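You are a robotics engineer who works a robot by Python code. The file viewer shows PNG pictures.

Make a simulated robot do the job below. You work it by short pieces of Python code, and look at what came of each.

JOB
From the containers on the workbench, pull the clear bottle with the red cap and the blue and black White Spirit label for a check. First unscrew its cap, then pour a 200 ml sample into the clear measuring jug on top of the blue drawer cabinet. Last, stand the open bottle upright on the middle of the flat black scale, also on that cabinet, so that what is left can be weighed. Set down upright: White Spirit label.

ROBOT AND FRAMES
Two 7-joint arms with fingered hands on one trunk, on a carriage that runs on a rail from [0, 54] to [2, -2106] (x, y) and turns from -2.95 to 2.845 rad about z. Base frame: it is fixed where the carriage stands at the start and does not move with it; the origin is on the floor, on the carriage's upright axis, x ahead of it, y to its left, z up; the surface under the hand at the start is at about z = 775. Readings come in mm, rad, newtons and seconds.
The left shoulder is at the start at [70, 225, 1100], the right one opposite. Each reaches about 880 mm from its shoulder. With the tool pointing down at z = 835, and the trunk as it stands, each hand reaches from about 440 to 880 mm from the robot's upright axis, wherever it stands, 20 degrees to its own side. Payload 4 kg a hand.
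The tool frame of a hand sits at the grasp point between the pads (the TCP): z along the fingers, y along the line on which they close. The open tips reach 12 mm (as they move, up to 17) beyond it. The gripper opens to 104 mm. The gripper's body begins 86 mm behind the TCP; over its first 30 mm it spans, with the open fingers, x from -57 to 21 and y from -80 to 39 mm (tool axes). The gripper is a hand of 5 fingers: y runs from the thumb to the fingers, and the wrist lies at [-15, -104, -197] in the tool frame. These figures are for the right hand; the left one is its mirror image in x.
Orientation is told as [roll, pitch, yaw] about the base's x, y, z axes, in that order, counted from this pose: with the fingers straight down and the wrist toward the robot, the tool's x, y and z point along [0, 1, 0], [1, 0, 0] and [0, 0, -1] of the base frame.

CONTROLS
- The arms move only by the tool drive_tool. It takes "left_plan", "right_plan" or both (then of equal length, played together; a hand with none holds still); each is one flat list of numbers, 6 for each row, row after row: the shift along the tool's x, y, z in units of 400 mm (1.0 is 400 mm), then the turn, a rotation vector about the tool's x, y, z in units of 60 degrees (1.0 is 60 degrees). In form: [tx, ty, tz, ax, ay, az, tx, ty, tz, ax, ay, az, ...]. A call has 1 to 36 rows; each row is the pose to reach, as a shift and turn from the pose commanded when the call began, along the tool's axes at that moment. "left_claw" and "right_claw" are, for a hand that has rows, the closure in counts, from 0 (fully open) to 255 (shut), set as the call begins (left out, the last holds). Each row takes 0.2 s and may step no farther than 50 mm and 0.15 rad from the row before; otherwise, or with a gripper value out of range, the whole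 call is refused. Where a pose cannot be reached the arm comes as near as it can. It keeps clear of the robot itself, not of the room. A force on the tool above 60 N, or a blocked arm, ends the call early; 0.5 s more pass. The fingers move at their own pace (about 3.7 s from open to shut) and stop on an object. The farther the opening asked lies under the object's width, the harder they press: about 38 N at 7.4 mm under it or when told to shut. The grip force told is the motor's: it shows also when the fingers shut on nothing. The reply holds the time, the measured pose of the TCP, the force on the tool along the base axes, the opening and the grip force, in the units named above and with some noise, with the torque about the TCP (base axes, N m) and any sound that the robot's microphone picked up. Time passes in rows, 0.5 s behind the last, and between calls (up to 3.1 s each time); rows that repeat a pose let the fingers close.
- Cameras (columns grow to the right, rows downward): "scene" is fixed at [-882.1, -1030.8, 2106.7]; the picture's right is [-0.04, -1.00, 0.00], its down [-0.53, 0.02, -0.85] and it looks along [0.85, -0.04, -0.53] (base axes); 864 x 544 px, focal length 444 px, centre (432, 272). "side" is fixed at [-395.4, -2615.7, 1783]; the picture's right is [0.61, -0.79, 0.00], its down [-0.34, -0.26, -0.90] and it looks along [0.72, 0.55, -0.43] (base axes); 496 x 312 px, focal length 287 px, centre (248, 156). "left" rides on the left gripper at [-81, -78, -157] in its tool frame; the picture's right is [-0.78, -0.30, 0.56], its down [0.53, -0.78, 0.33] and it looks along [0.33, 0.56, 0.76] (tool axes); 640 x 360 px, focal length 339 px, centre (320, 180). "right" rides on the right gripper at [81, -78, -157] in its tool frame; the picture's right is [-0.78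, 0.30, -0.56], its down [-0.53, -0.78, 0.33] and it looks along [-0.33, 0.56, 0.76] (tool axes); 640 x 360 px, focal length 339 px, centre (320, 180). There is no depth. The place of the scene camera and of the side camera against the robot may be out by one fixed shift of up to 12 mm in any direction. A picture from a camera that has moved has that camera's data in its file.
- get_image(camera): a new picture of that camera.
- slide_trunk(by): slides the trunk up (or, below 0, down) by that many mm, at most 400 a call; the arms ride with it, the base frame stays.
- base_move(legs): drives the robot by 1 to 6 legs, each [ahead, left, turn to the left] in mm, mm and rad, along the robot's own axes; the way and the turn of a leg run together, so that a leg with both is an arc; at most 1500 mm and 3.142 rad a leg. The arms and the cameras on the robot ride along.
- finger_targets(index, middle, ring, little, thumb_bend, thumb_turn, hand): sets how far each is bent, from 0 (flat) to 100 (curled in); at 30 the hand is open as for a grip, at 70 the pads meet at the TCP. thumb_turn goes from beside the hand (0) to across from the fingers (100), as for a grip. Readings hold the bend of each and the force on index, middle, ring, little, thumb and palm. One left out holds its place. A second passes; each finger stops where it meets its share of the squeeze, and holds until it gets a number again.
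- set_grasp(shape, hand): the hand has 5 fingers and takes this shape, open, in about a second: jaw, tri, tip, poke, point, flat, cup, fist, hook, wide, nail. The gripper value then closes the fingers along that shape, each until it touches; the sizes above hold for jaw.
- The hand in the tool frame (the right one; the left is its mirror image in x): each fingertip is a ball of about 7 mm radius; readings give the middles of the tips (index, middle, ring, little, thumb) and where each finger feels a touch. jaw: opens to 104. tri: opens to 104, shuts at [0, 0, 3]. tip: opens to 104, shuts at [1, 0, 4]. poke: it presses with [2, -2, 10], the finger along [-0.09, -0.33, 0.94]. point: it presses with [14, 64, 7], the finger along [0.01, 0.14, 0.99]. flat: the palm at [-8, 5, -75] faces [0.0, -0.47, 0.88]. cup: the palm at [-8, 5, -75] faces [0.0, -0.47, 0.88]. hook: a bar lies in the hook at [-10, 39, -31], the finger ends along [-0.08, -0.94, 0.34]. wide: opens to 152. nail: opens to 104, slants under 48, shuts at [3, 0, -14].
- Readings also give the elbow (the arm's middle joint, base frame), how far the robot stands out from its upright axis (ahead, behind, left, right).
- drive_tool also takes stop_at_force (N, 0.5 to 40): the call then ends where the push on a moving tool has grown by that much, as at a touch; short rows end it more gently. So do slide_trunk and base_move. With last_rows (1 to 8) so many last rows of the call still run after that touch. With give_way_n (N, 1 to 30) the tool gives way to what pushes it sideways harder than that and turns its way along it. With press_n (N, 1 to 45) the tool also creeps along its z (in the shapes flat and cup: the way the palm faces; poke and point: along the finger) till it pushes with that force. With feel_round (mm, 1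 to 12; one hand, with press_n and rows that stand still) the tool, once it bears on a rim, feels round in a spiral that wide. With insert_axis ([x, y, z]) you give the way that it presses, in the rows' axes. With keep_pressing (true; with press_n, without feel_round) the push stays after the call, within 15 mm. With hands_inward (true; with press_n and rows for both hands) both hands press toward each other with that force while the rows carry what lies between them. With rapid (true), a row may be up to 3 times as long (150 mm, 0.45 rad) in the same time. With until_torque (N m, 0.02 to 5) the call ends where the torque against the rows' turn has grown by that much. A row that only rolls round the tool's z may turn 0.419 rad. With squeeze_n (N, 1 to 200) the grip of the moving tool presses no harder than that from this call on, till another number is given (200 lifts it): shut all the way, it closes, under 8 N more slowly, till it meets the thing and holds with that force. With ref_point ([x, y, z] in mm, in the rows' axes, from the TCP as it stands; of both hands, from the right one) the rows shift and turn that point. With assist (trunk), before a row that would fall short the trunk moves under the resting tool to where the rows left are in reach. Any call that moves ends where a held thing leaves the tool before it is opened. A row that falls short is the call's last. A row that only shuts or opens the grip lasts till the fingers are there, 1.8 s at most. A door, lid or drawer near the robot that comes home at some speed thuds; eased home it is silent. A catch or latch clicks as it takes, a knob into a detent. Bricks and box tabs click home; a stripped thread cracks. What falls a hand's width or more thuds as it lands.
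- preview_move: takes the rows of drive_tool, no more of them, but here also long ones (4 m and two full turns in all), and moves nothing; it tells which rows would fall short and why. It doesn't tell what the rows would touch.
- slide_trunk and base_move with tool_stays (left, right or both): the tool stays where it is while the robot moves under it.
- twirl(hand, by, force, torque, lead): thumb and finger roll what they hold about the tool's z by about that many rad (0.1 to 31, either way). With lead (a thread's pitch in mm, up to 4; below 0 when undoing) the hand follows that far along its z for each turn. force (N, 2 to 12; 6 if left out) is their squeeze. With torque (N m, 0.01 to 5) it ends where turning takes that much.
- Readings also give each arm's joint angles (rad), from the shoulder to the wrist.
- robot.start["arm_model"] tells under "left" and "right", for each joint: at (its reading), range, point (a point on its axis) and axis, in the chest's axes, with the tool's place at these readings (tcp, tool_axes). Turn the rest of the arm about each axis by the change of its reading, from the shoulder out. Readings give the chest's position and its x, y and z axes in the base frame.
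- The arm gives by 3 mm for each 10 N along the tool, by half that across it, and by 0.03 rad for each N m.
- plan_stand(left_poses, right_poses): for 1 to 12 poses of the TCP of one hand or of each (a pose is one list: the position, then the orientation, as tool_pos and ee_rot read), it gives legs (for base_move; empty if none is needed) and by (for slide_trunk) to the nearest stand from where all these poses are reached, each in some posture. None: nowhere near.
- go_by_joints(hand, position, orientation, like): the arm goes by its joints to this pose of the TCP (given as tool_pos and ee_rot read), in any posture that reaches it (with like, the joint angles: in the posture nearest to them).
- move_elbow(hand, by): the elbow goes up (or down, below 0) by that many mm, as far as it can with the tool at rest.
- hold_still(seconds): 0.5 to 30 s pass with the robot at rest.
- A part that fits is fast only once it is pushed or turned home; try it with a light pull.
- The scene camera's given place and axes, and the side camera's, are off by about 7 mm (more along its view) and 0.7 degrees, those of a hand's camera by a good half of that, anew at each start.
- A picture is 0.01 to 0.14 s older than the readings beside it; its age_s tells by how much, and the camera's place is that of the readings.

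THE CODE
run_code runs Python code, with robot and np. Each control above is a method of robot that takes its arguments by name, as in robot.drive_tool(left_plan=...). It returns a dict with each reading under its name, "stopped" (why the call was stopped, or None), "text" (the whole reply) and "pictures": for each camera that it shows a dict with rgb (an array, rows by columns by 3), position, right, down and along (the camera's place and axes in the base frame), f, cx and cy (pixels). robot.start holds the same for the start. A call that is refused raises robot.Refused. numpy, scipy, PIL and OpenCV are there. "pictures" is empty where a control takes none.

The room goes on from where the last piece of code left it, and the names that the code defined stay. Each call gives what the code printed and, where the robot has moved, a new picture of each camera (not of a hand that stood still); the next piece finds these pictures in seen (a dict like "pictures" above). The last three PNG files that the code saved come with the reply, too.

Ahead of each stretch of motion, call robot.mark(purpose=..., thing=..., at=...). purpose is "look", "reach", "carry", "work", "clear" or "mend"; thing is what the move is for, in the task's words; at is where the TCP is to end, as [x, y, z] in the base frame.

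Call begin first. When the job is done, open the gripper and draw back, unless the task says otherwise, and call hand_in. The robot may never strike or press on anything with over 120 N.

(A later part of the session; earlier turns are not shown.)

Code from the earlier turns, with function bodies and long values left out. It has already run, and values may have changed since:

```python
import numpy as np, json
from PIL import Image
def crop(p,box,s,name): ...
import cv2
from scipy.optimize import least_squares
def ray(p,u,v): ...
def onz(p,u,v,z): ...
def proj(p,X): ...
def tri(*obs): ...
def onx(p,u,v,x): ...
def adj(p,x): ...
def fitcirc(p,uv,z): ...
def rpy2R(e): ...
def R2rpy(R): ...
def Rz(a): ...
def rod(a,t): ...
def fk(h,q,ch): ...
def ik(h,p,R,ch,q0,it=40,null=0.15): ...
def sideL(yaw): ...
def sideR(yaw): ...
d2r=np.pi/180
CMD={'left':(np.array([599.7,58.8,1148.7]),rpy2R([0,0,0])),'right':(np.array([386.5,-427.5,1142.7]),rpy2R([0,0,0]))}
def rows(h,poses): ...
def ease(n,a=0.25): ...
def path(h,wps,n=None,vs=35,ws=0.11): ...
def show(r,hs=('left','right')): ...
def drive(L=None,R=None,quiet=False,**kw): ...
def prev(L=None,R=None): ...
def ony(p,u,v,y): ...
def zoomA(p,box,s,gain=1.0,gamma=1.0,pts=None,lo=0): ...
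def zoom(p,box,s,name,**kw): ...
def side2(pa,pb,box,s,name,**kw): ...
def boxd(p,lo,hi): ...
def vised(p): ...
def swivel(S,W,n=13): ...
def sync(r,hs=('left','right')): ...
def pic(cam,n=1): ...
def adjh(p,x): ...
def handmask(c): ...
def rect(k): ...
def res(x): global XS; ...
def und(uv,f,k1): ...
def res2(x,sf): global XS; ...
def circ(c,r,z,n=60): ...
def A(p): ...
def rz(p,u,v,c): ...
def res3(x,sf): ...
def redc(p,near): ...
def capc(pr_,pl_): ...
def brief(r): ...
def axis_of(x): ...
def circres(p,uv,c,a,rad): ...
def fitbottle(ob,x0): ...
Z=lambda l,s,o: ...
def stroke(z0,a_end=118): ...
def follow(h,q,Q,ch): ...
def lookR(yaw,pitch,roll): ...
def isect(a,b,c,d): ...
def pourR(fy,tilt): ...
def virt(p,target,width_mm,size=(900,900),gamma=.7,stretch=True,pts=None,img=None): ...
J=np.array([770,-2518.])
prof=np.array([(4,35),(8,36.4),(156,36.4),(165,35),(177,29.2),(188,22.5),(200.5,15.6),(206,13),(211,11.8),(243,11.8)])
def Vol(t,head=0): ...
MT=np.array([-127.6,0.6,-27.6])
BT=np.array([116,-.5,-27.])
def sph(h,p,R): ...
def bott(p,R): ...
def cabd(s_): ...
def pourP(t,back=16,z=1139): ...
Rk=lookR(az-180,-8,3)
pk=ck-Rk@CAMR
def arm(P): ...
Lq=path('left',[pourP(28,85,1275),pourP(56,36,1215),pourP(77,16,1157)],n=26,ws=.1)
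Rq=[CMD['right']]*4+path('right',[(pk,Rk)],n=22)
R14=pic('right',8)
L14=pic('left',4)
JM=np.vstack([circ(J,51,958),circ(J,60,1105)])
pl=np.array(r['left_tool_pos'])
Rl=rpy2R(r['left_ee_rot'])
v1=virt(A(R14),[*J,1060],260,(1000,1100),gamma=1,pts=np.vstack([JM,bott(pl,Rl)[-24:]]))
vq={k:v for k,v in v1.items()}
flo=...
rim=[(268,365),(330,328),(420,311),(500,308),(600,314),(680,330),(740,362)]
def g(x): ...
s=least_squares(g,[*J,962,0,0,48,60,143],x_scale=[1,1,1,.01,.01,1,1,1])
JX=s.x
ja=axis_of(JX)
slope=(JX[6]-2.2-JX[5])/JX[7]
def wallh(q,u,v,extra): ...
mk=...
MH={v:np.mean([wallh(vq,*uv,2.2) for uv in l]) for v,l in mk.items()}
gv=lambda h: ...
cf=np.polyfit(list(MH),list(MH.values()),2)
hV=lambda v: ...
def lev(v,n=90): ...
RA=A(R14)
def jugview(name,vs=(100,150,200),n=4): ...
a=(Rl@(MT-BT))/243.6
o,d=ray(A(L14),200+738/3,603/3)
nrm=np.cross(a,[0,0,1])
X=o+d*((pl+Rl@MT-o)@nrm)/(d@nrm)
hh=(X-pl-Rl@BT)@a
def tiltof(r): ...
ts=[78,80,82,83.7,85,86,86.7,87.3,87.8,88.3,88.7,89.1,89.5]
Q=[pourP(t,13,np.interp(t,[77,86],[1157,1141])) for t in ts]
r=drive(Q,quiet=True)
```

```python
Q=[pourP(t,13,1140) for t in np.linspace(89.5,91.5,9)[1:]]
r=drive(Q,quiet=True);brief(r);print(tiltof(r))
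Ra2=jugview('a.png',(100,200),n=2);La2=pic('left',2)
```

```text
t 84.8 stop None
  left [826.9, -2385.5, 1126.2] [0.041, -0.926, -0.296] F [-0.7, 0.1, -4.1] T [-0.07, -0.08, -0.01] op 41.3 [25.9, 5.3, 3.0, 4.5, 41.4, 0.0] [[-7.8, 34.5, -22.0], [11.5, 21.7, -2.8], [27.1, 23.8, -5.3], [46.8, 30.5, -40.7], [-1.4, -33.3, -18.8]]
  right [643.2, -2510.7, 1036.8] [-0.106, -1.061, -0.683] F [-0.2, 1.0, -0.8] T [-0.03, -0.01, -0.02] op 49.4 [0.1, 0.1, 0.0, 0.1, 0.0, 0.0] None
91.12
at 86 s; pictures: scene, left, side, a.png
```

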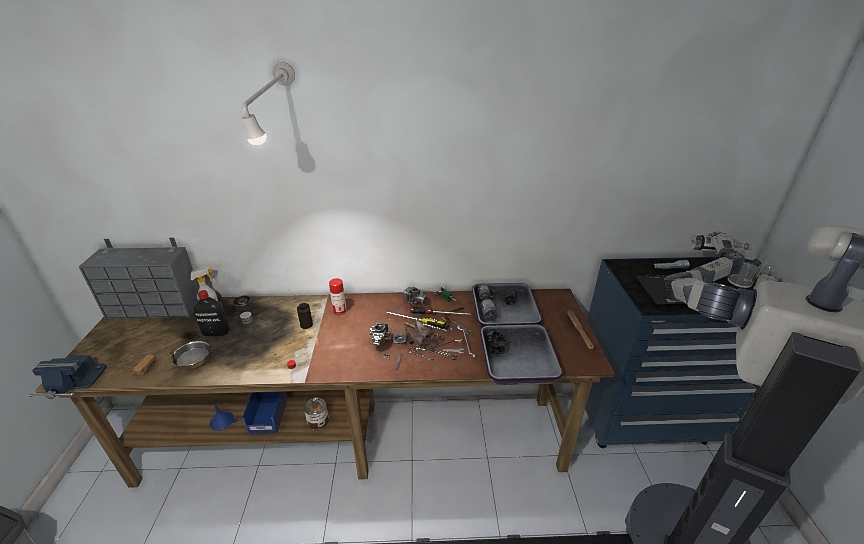

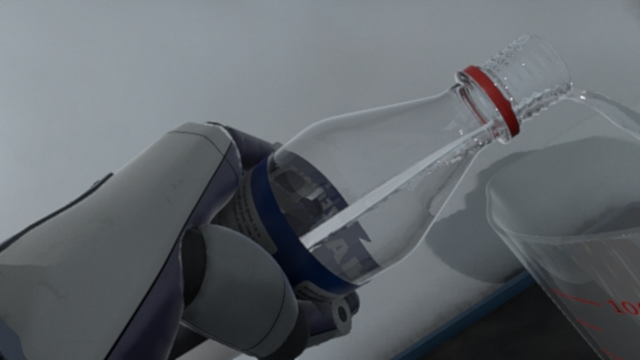

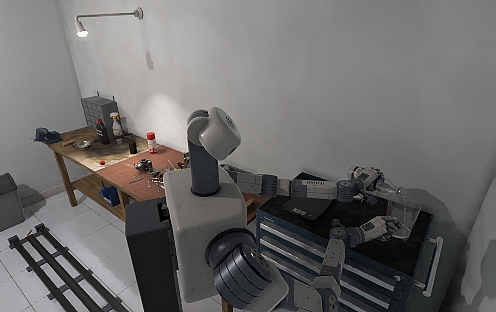

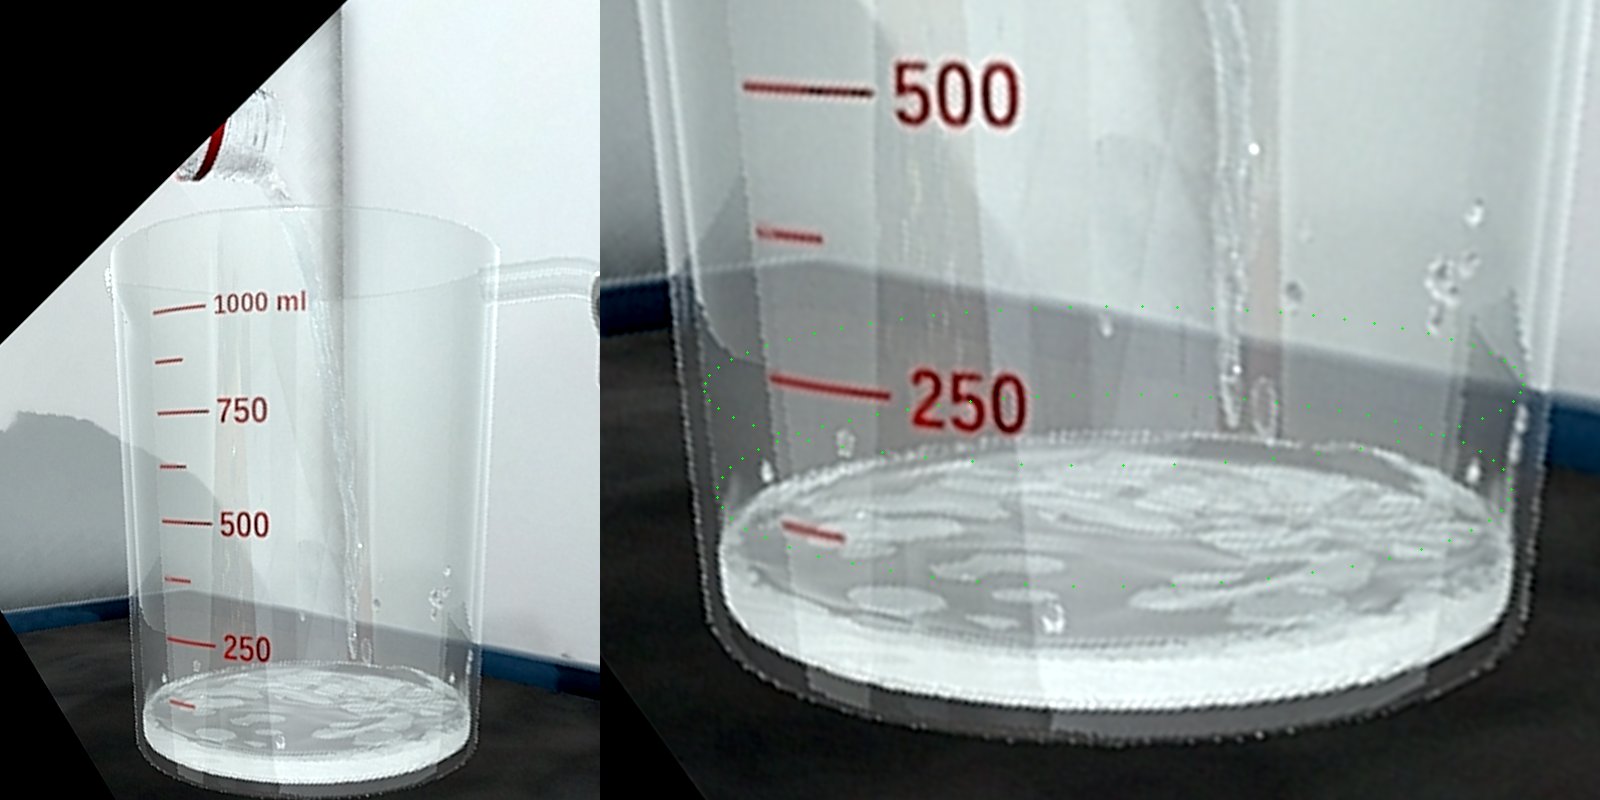

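```python
Q=[pourP(t,13,1139) for t in np.linspace(91.5,94,13)[1:]]
r=drive(Q,quiet=True)
gi=robot.get_image(camera='right');Ra3=dict(RA);Ra3['f32']=gi['pictures']['right']['rgb'].astype(float)
brief(r);print(tiltof(r),gi.get('time'),list(gi.keys())[:8])
def jv(q,name,vs):
    a=virt(q,[*J,1062],190,(600,800),gamma=.8)['rgb'];b=virt(q,[*J,985],125,(1000,800),gamma=1,pts=np.vstack([lev(v,60) for v in vs]))['rgb']
    Image.fromarray(np.hstack([a,b])).save(name)
VS=np.arange(0,280,2.)
def profile(q):
    o=[];cd=(q['position']-JX[:3])[:2];cd/=np.linalg.norm(cd)
    for v in VS:
        X=lev(v,240);d=X[:,:2]-X[:,:2].mean(0);d/=np.linalg.norm(d,axis=1)[:,None];an=np.degrees(np.arctan2(cd[0]*d[:,1]-cd[1]*d[:,0],d@cd))
        o.append((proj(q,X[(an>-5)&(an<35)][:26])-.5).astype(np.float32))
    return np.array(o)
PUV=profile(RA)
def prof_(q):return cv2.remap(q['f32'].mean(2).astype(np.float32),PUV[...,0],PUV[...,1],cv2.INTER_CUBIC).mean(1)
print(np.round(prof_(Ra2)[:50:2]));print(np.round(prof_(Ra3)[:90:2]))
jv(Ra3,'a.png',(100,150,200))
```

```text
t 91.5 stop None
  left [825.2, -2386.7, 1130.6] [0.119, -0.922, -0.352] F [-0.7, -0.3, -3.1] T [-0.03, -0.04, 0.01] op 41.3 [25.8, 5.1, 3.0, 4.6, 40.9, 0.1] [[-8.6, 34.1, -22.4], [11.0, 21.3, -2.4], [27.9, 24.3, -5.4], [47.1, 30.2, -41.5], [-2.0, -31.4, -18.7]]
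  right [643.1, -2510.7, 1036.9] [-0.104, -1.061, -0.683] F [0.5, -0.4, -0.3] T [0.06, 0.0, -0.01] op 49.4 [0.1, 0.1, 0.0, 0.1, 0.0, 0.0] None
93.82 None ['stopped', 'text', 'taken', 'pictures']
[130. 127. 134. 131. 131. 131. 131. 131. 133. 129. 118. 117. 112. 102.  99.  95.  95.  93.  92.  91.  94. 100. 101. 103.  98.]
[124. 117. 125. 121. 121. 121. 122. 122. 122. 122. 125. 125. 124. 124. 125. 127. 127. 127. 127. 127. 127. 128. 127. 127. 127. 128. 128. 128. 129. 130. 116.
  93.  94. 101.  97.  91.  92.  98.  99.  95.  92.  93. 103. 102. 101.]
at 92 s; pictures: scene, left, side, a.png
```

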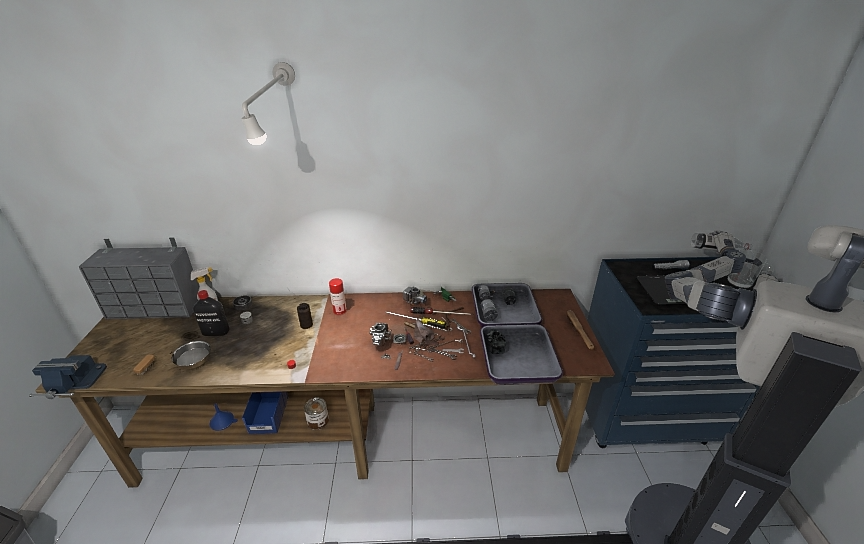

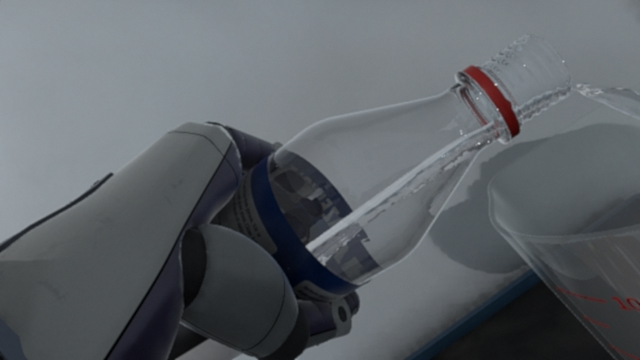

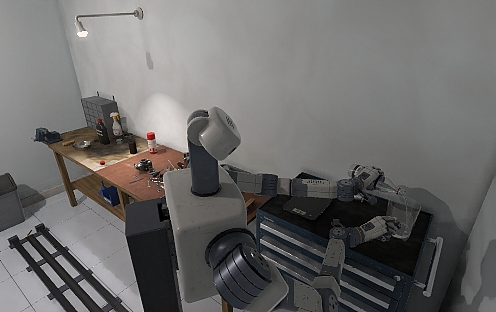

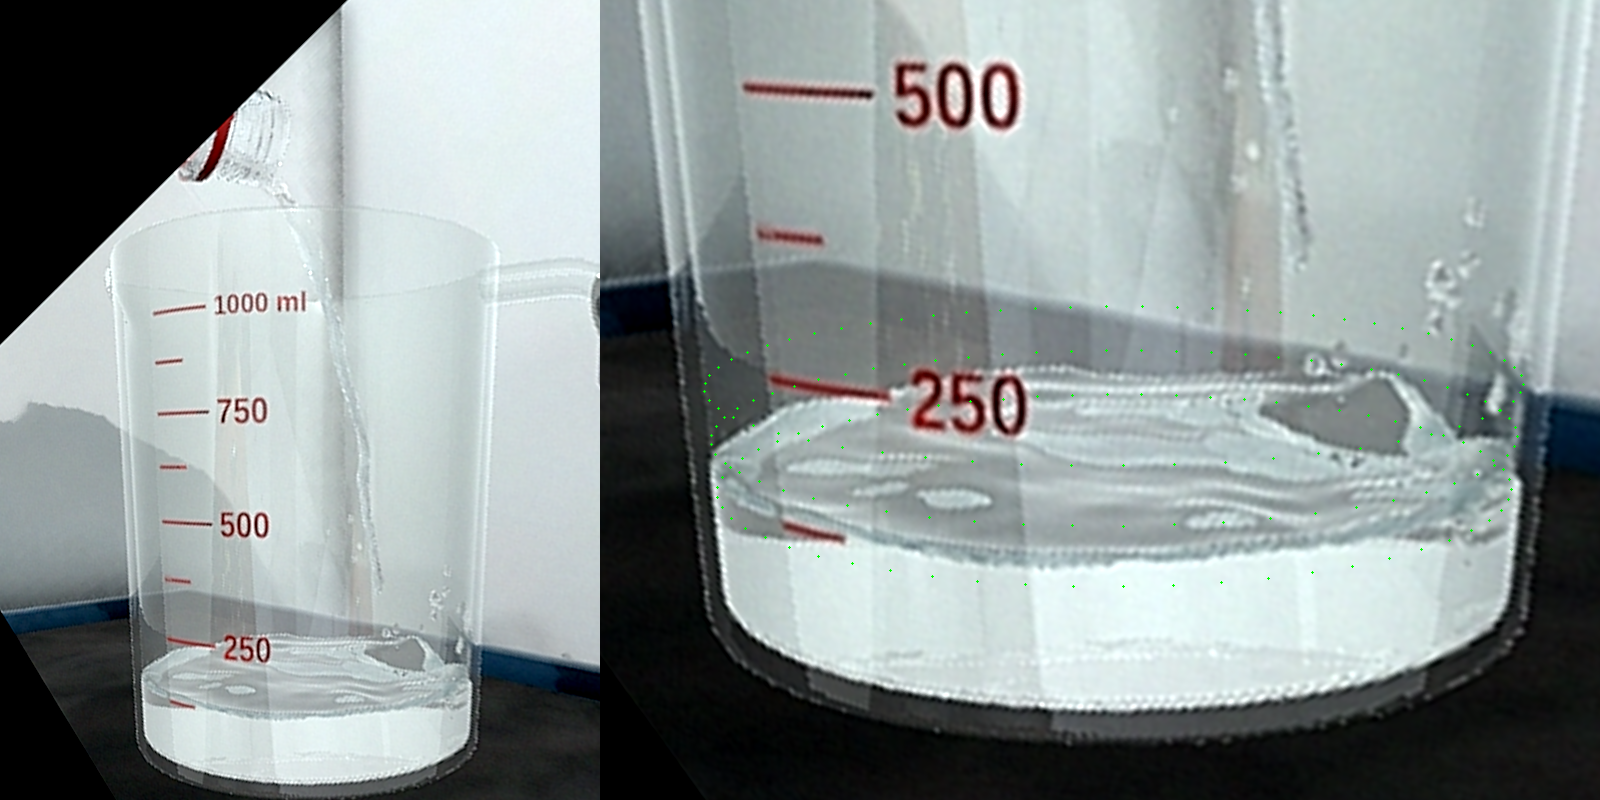

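```python
def snap():
    gi=robot.get_image(camera='right');q=dict(RA);q['f32']=gi['pictures']['right']['rgb'].astype(float);return q
Ra4=snap();print(dict(zip(VS[60:120:2].astype(int).tolist(),np.round(prof_(Ra4)[60:120:2]).astype(int).tolist())))
jv(Ra4,'a.png',(150,175,200))
```

```text
{120: 124, 124: 121, 128: 116, 132: 111, 136: 104, 140: 91, 144: 90, 148: 92, 152: 92, 156: 93, 160: 96, 164: 97, 168: 96, 172: 99, 176: 98, 180: 97, 184: 99, 188: 99, 192: 102, 196: 102, 200: 100, 204: 101, 208: 101, 212: 99, 216: 97, 220: 97, 224: 98, 228: 100, 232: 95, 236: 97}
at 95 s; pictures: a.png
```

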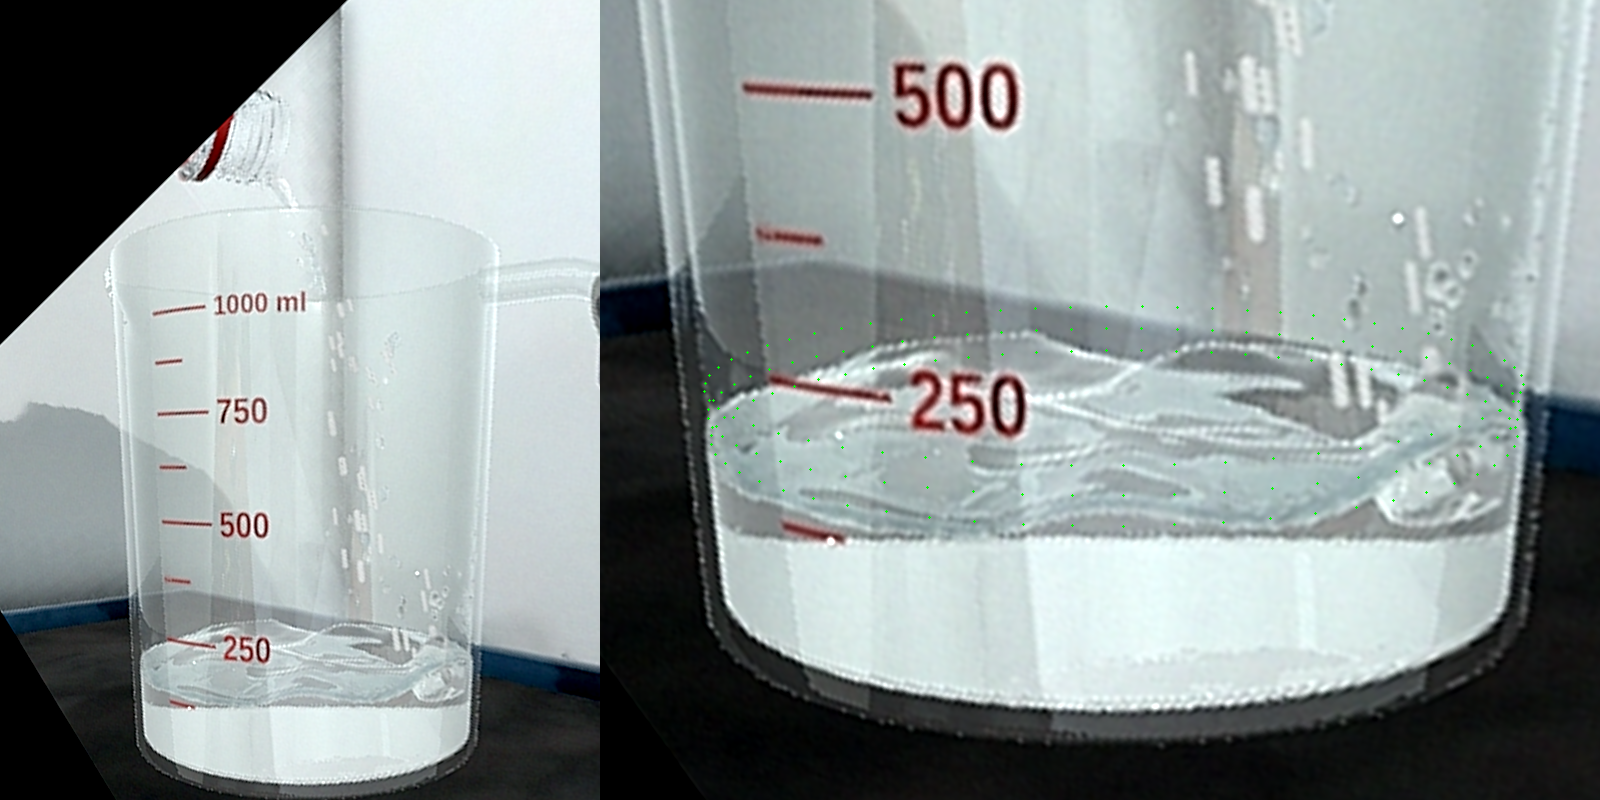

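```python
Ra5=snap();jv(Ra5,'a.png',(175,200))
```

```text
at 98 s; pictures: a.png
```

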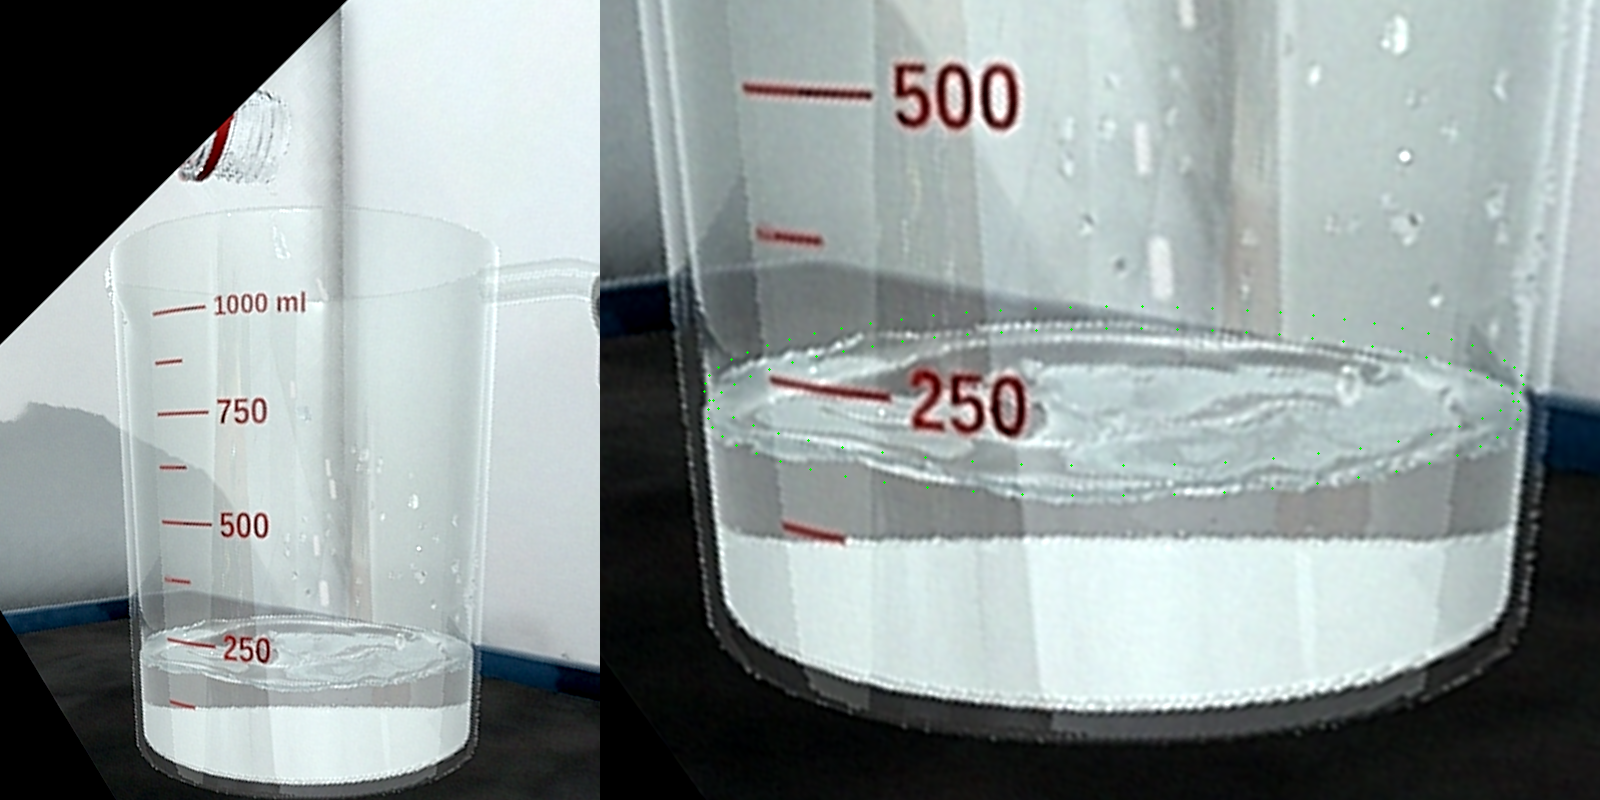

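```python
Ra6=snap();jv(Ra6,'a.png',(175,200))
```

```text
at 101 s; pictures: a.png
```

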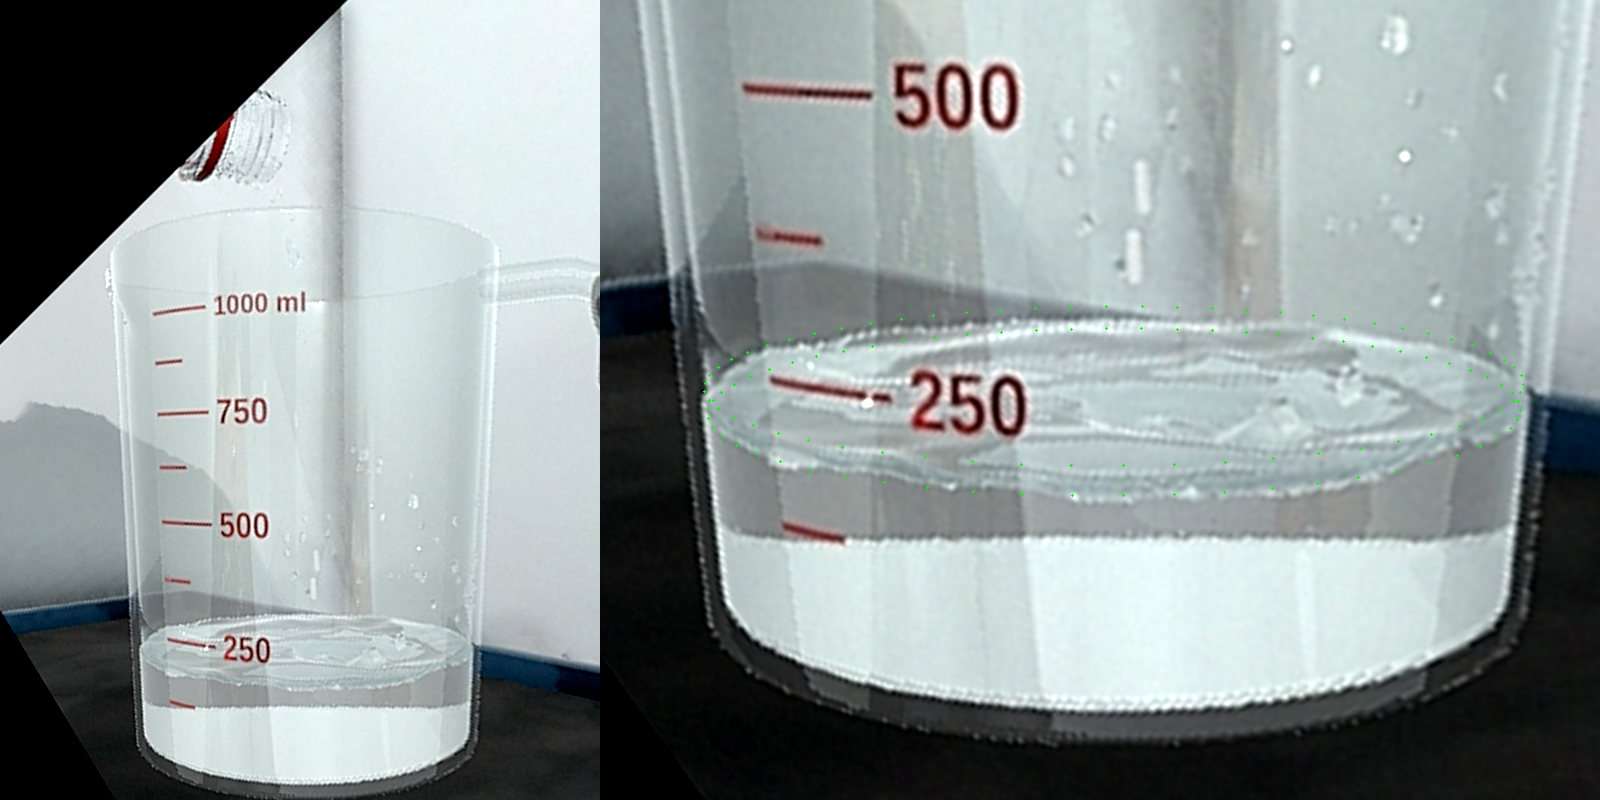

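```python
Ra7=snap()
r=drive([pourP(t,13,1139) for t in(94.15,94.3,94.42,94.5)],quiet=True);print(tiltof(r),r['left_opening'],r['left_finger forces'])
jv(Ra7,'a.png',(175,200))
```

```text
94.33 41.3 [25.8, 5.1, 3.1, 4.7, 40.5, 0.1]
at 105 s; pictures: scene, side, a.png
```

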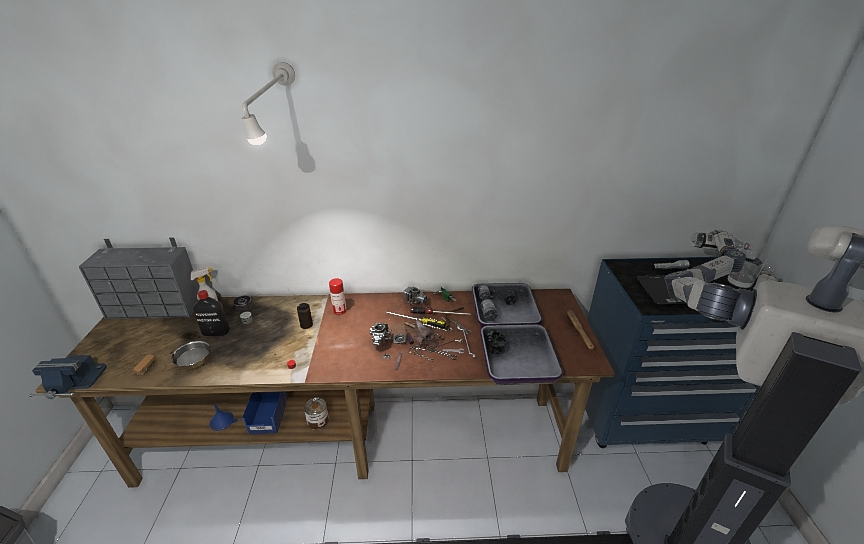

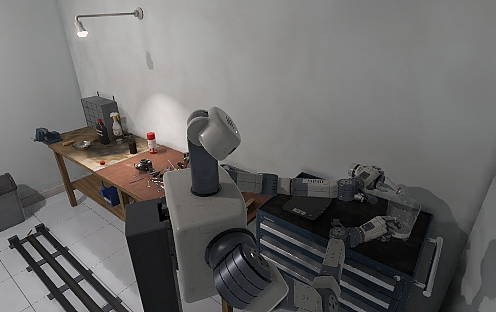

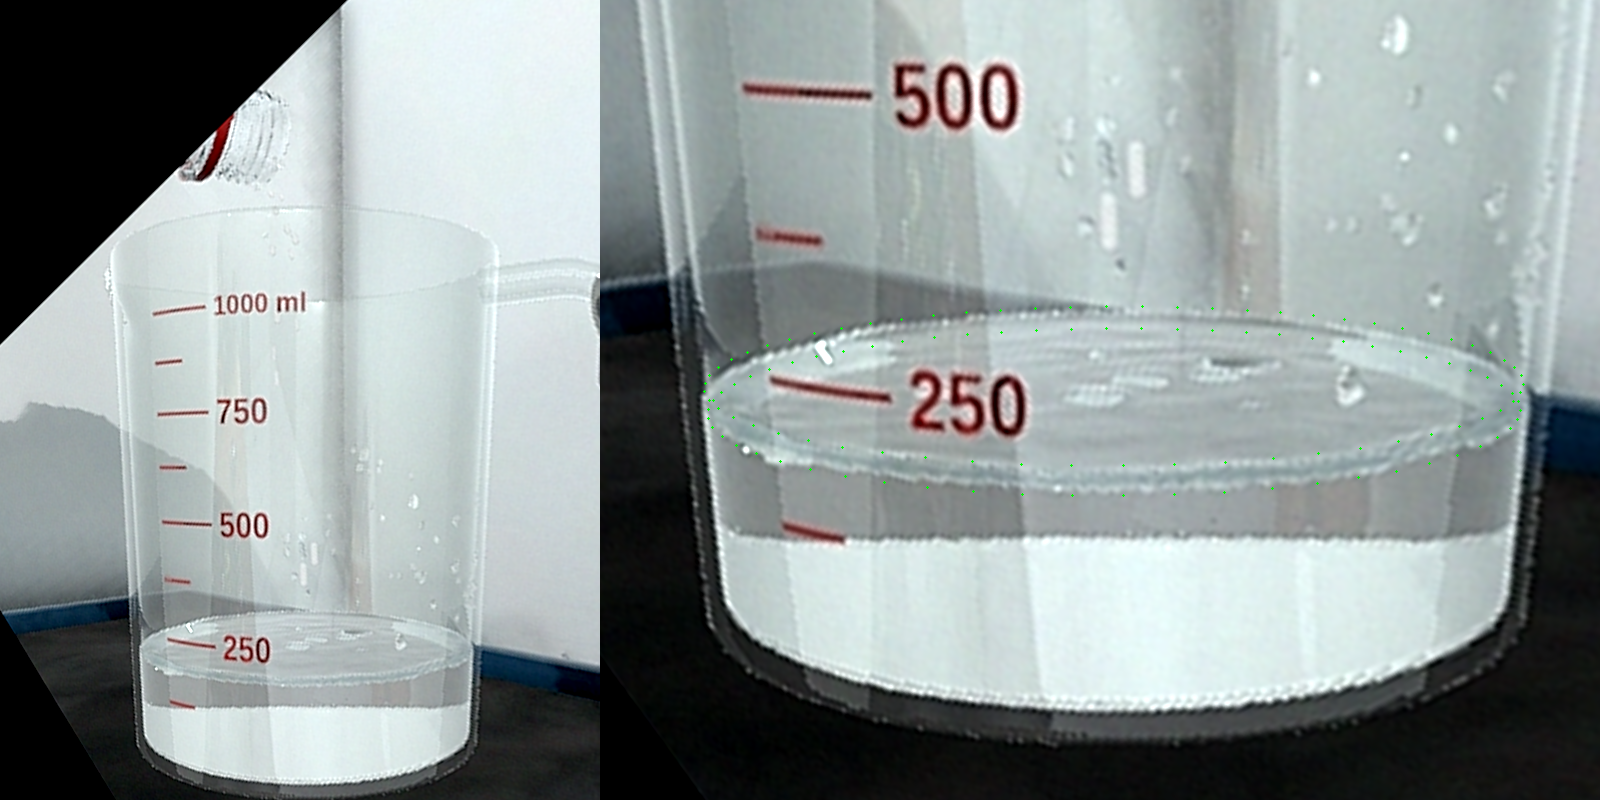

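```python
Ra8=snap();jv(Ra8,'a.png',(175,200))
```

```text
at 108 s; pictures: a.png
```

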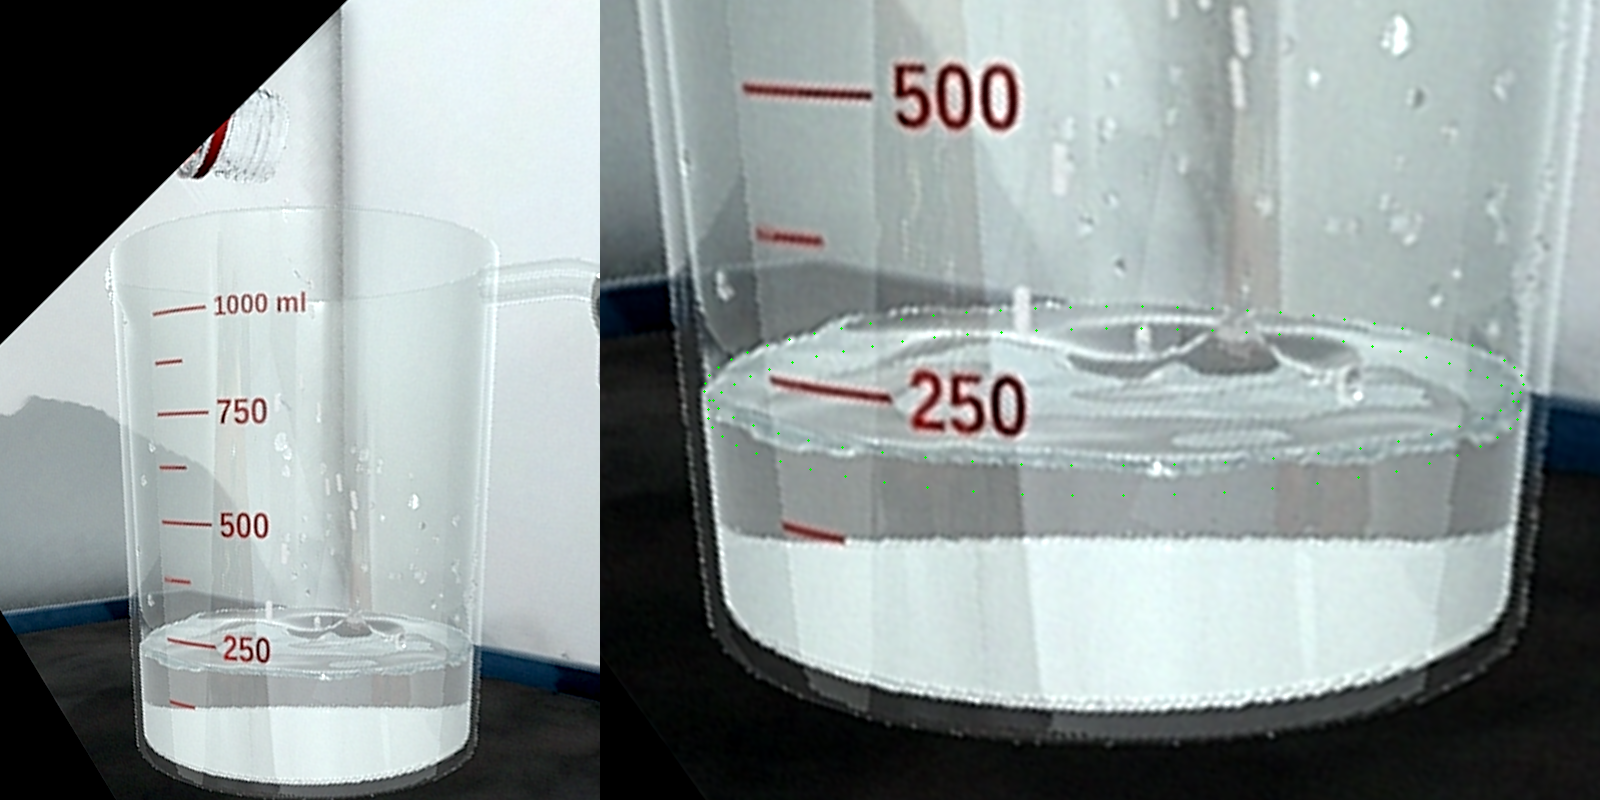

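```python
ts=[93,90.5,87.5,84,80.5,77.5,75.5]
r=drive([pourP(t,13,np.interp(t,[75,86,94],[1160,1143,1139])) for t in ts],quiet=True);brief(r);print(tiltof(r))
Ra9=snap();jv(Ra9,'a.png',(200,))
```

```text
t 113.4 stop None
  left [824.8, -2396.0, 1112.1] [-0.405, -0.882, 0.054] F [0.1, -0.4, -2.3] T [-0.14, 0.01, -0.01] op 41.3 [26.0, 5.0, 3.1, 4.5, 40.4, 0.1] [[-8.4, 34.0, -21.3], [11.1, 21.3, -2.1], [28.7, 23.9, -4.9], [47.3, 29.9, -40.7], [-2.5, -31.9, -19.6]]
  right [643.1, -2510.6, 1036.9] [-0.104, -1.061, -0.683] F [0.6, -0.4, -0.5] T [0.01, -0.03, 0.03] op 49.4 [0.1, 0.1, 0.0, 0.0, 0.0, 0.0] None
75.2
at 114 s; pictures: scene, left, side, a.png
```

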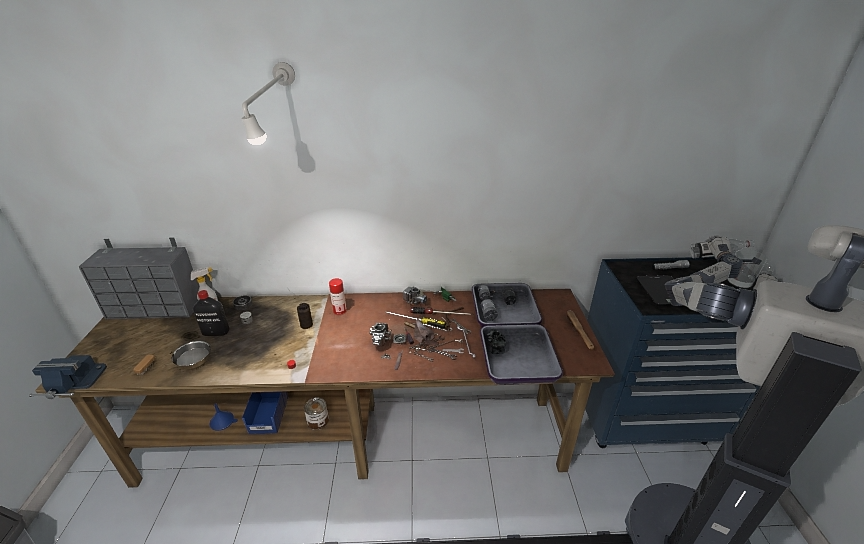

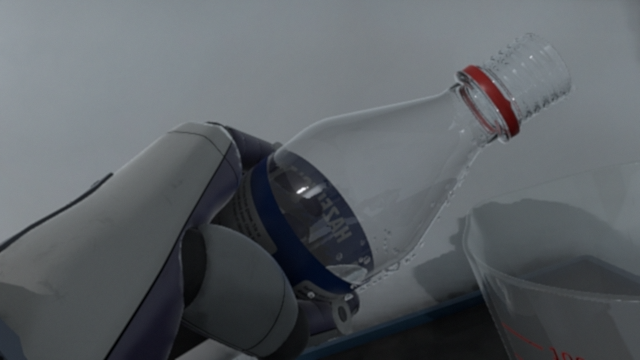

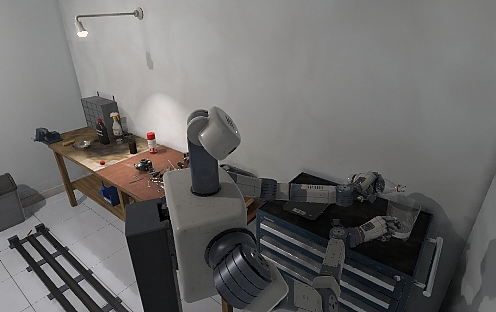

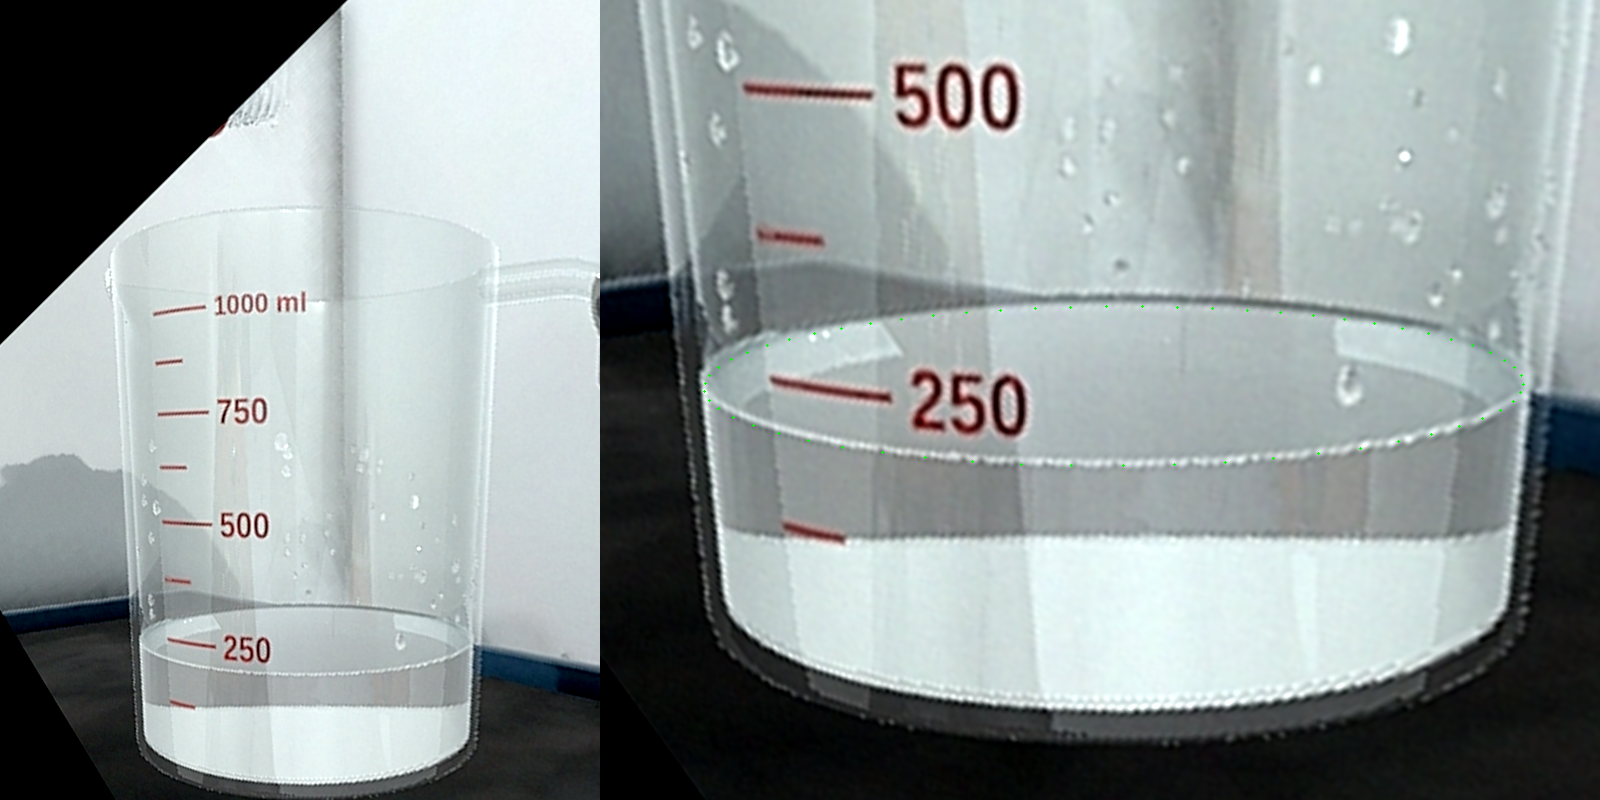

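```python
L15=pic('left',4);R15=pic('right',8);q=dict(RA);q['f32']=R15['f32']
Image.fromarray(virt(q,[*J,988],120,(1500,900),gamma=1,pts=np.vstack([lev(v,70) for v in(125,200,250)]))['rgb']).save('a.png')
print(dict(zip(VS[85:115].astype(int).tolist(),np.round(prof_(q)[85:115]).astype(int).tolist())))
pl=np.array(r['left_tool_pos']);Rl=rpy2R(r['left_ee_rot'])
zoom(L15,(200,0,640,360),3,'b.png',gamma=.7,pts=proj(A(L15),bott(pl,Rl)[-24:]))
```

```text
{170: 84, 172: 84, 174: 83, 176: 83, 178: 83, 180: 84, 182: 84, 184: 84, 186: 84, 188: 84, 190: 84, 192: 84, 194: 82, 196: 81, 198: 87, 200: 100, 202: 107, 204: 101, 206: 91, 208: 88, 210: 88, 212: 89, 214: 90, 216: 90, 218: 90, 220: 90, 222: 90, 224: 90, 226: 90, 228: 91}
at 114 s; pictures: a.png, b.png
```

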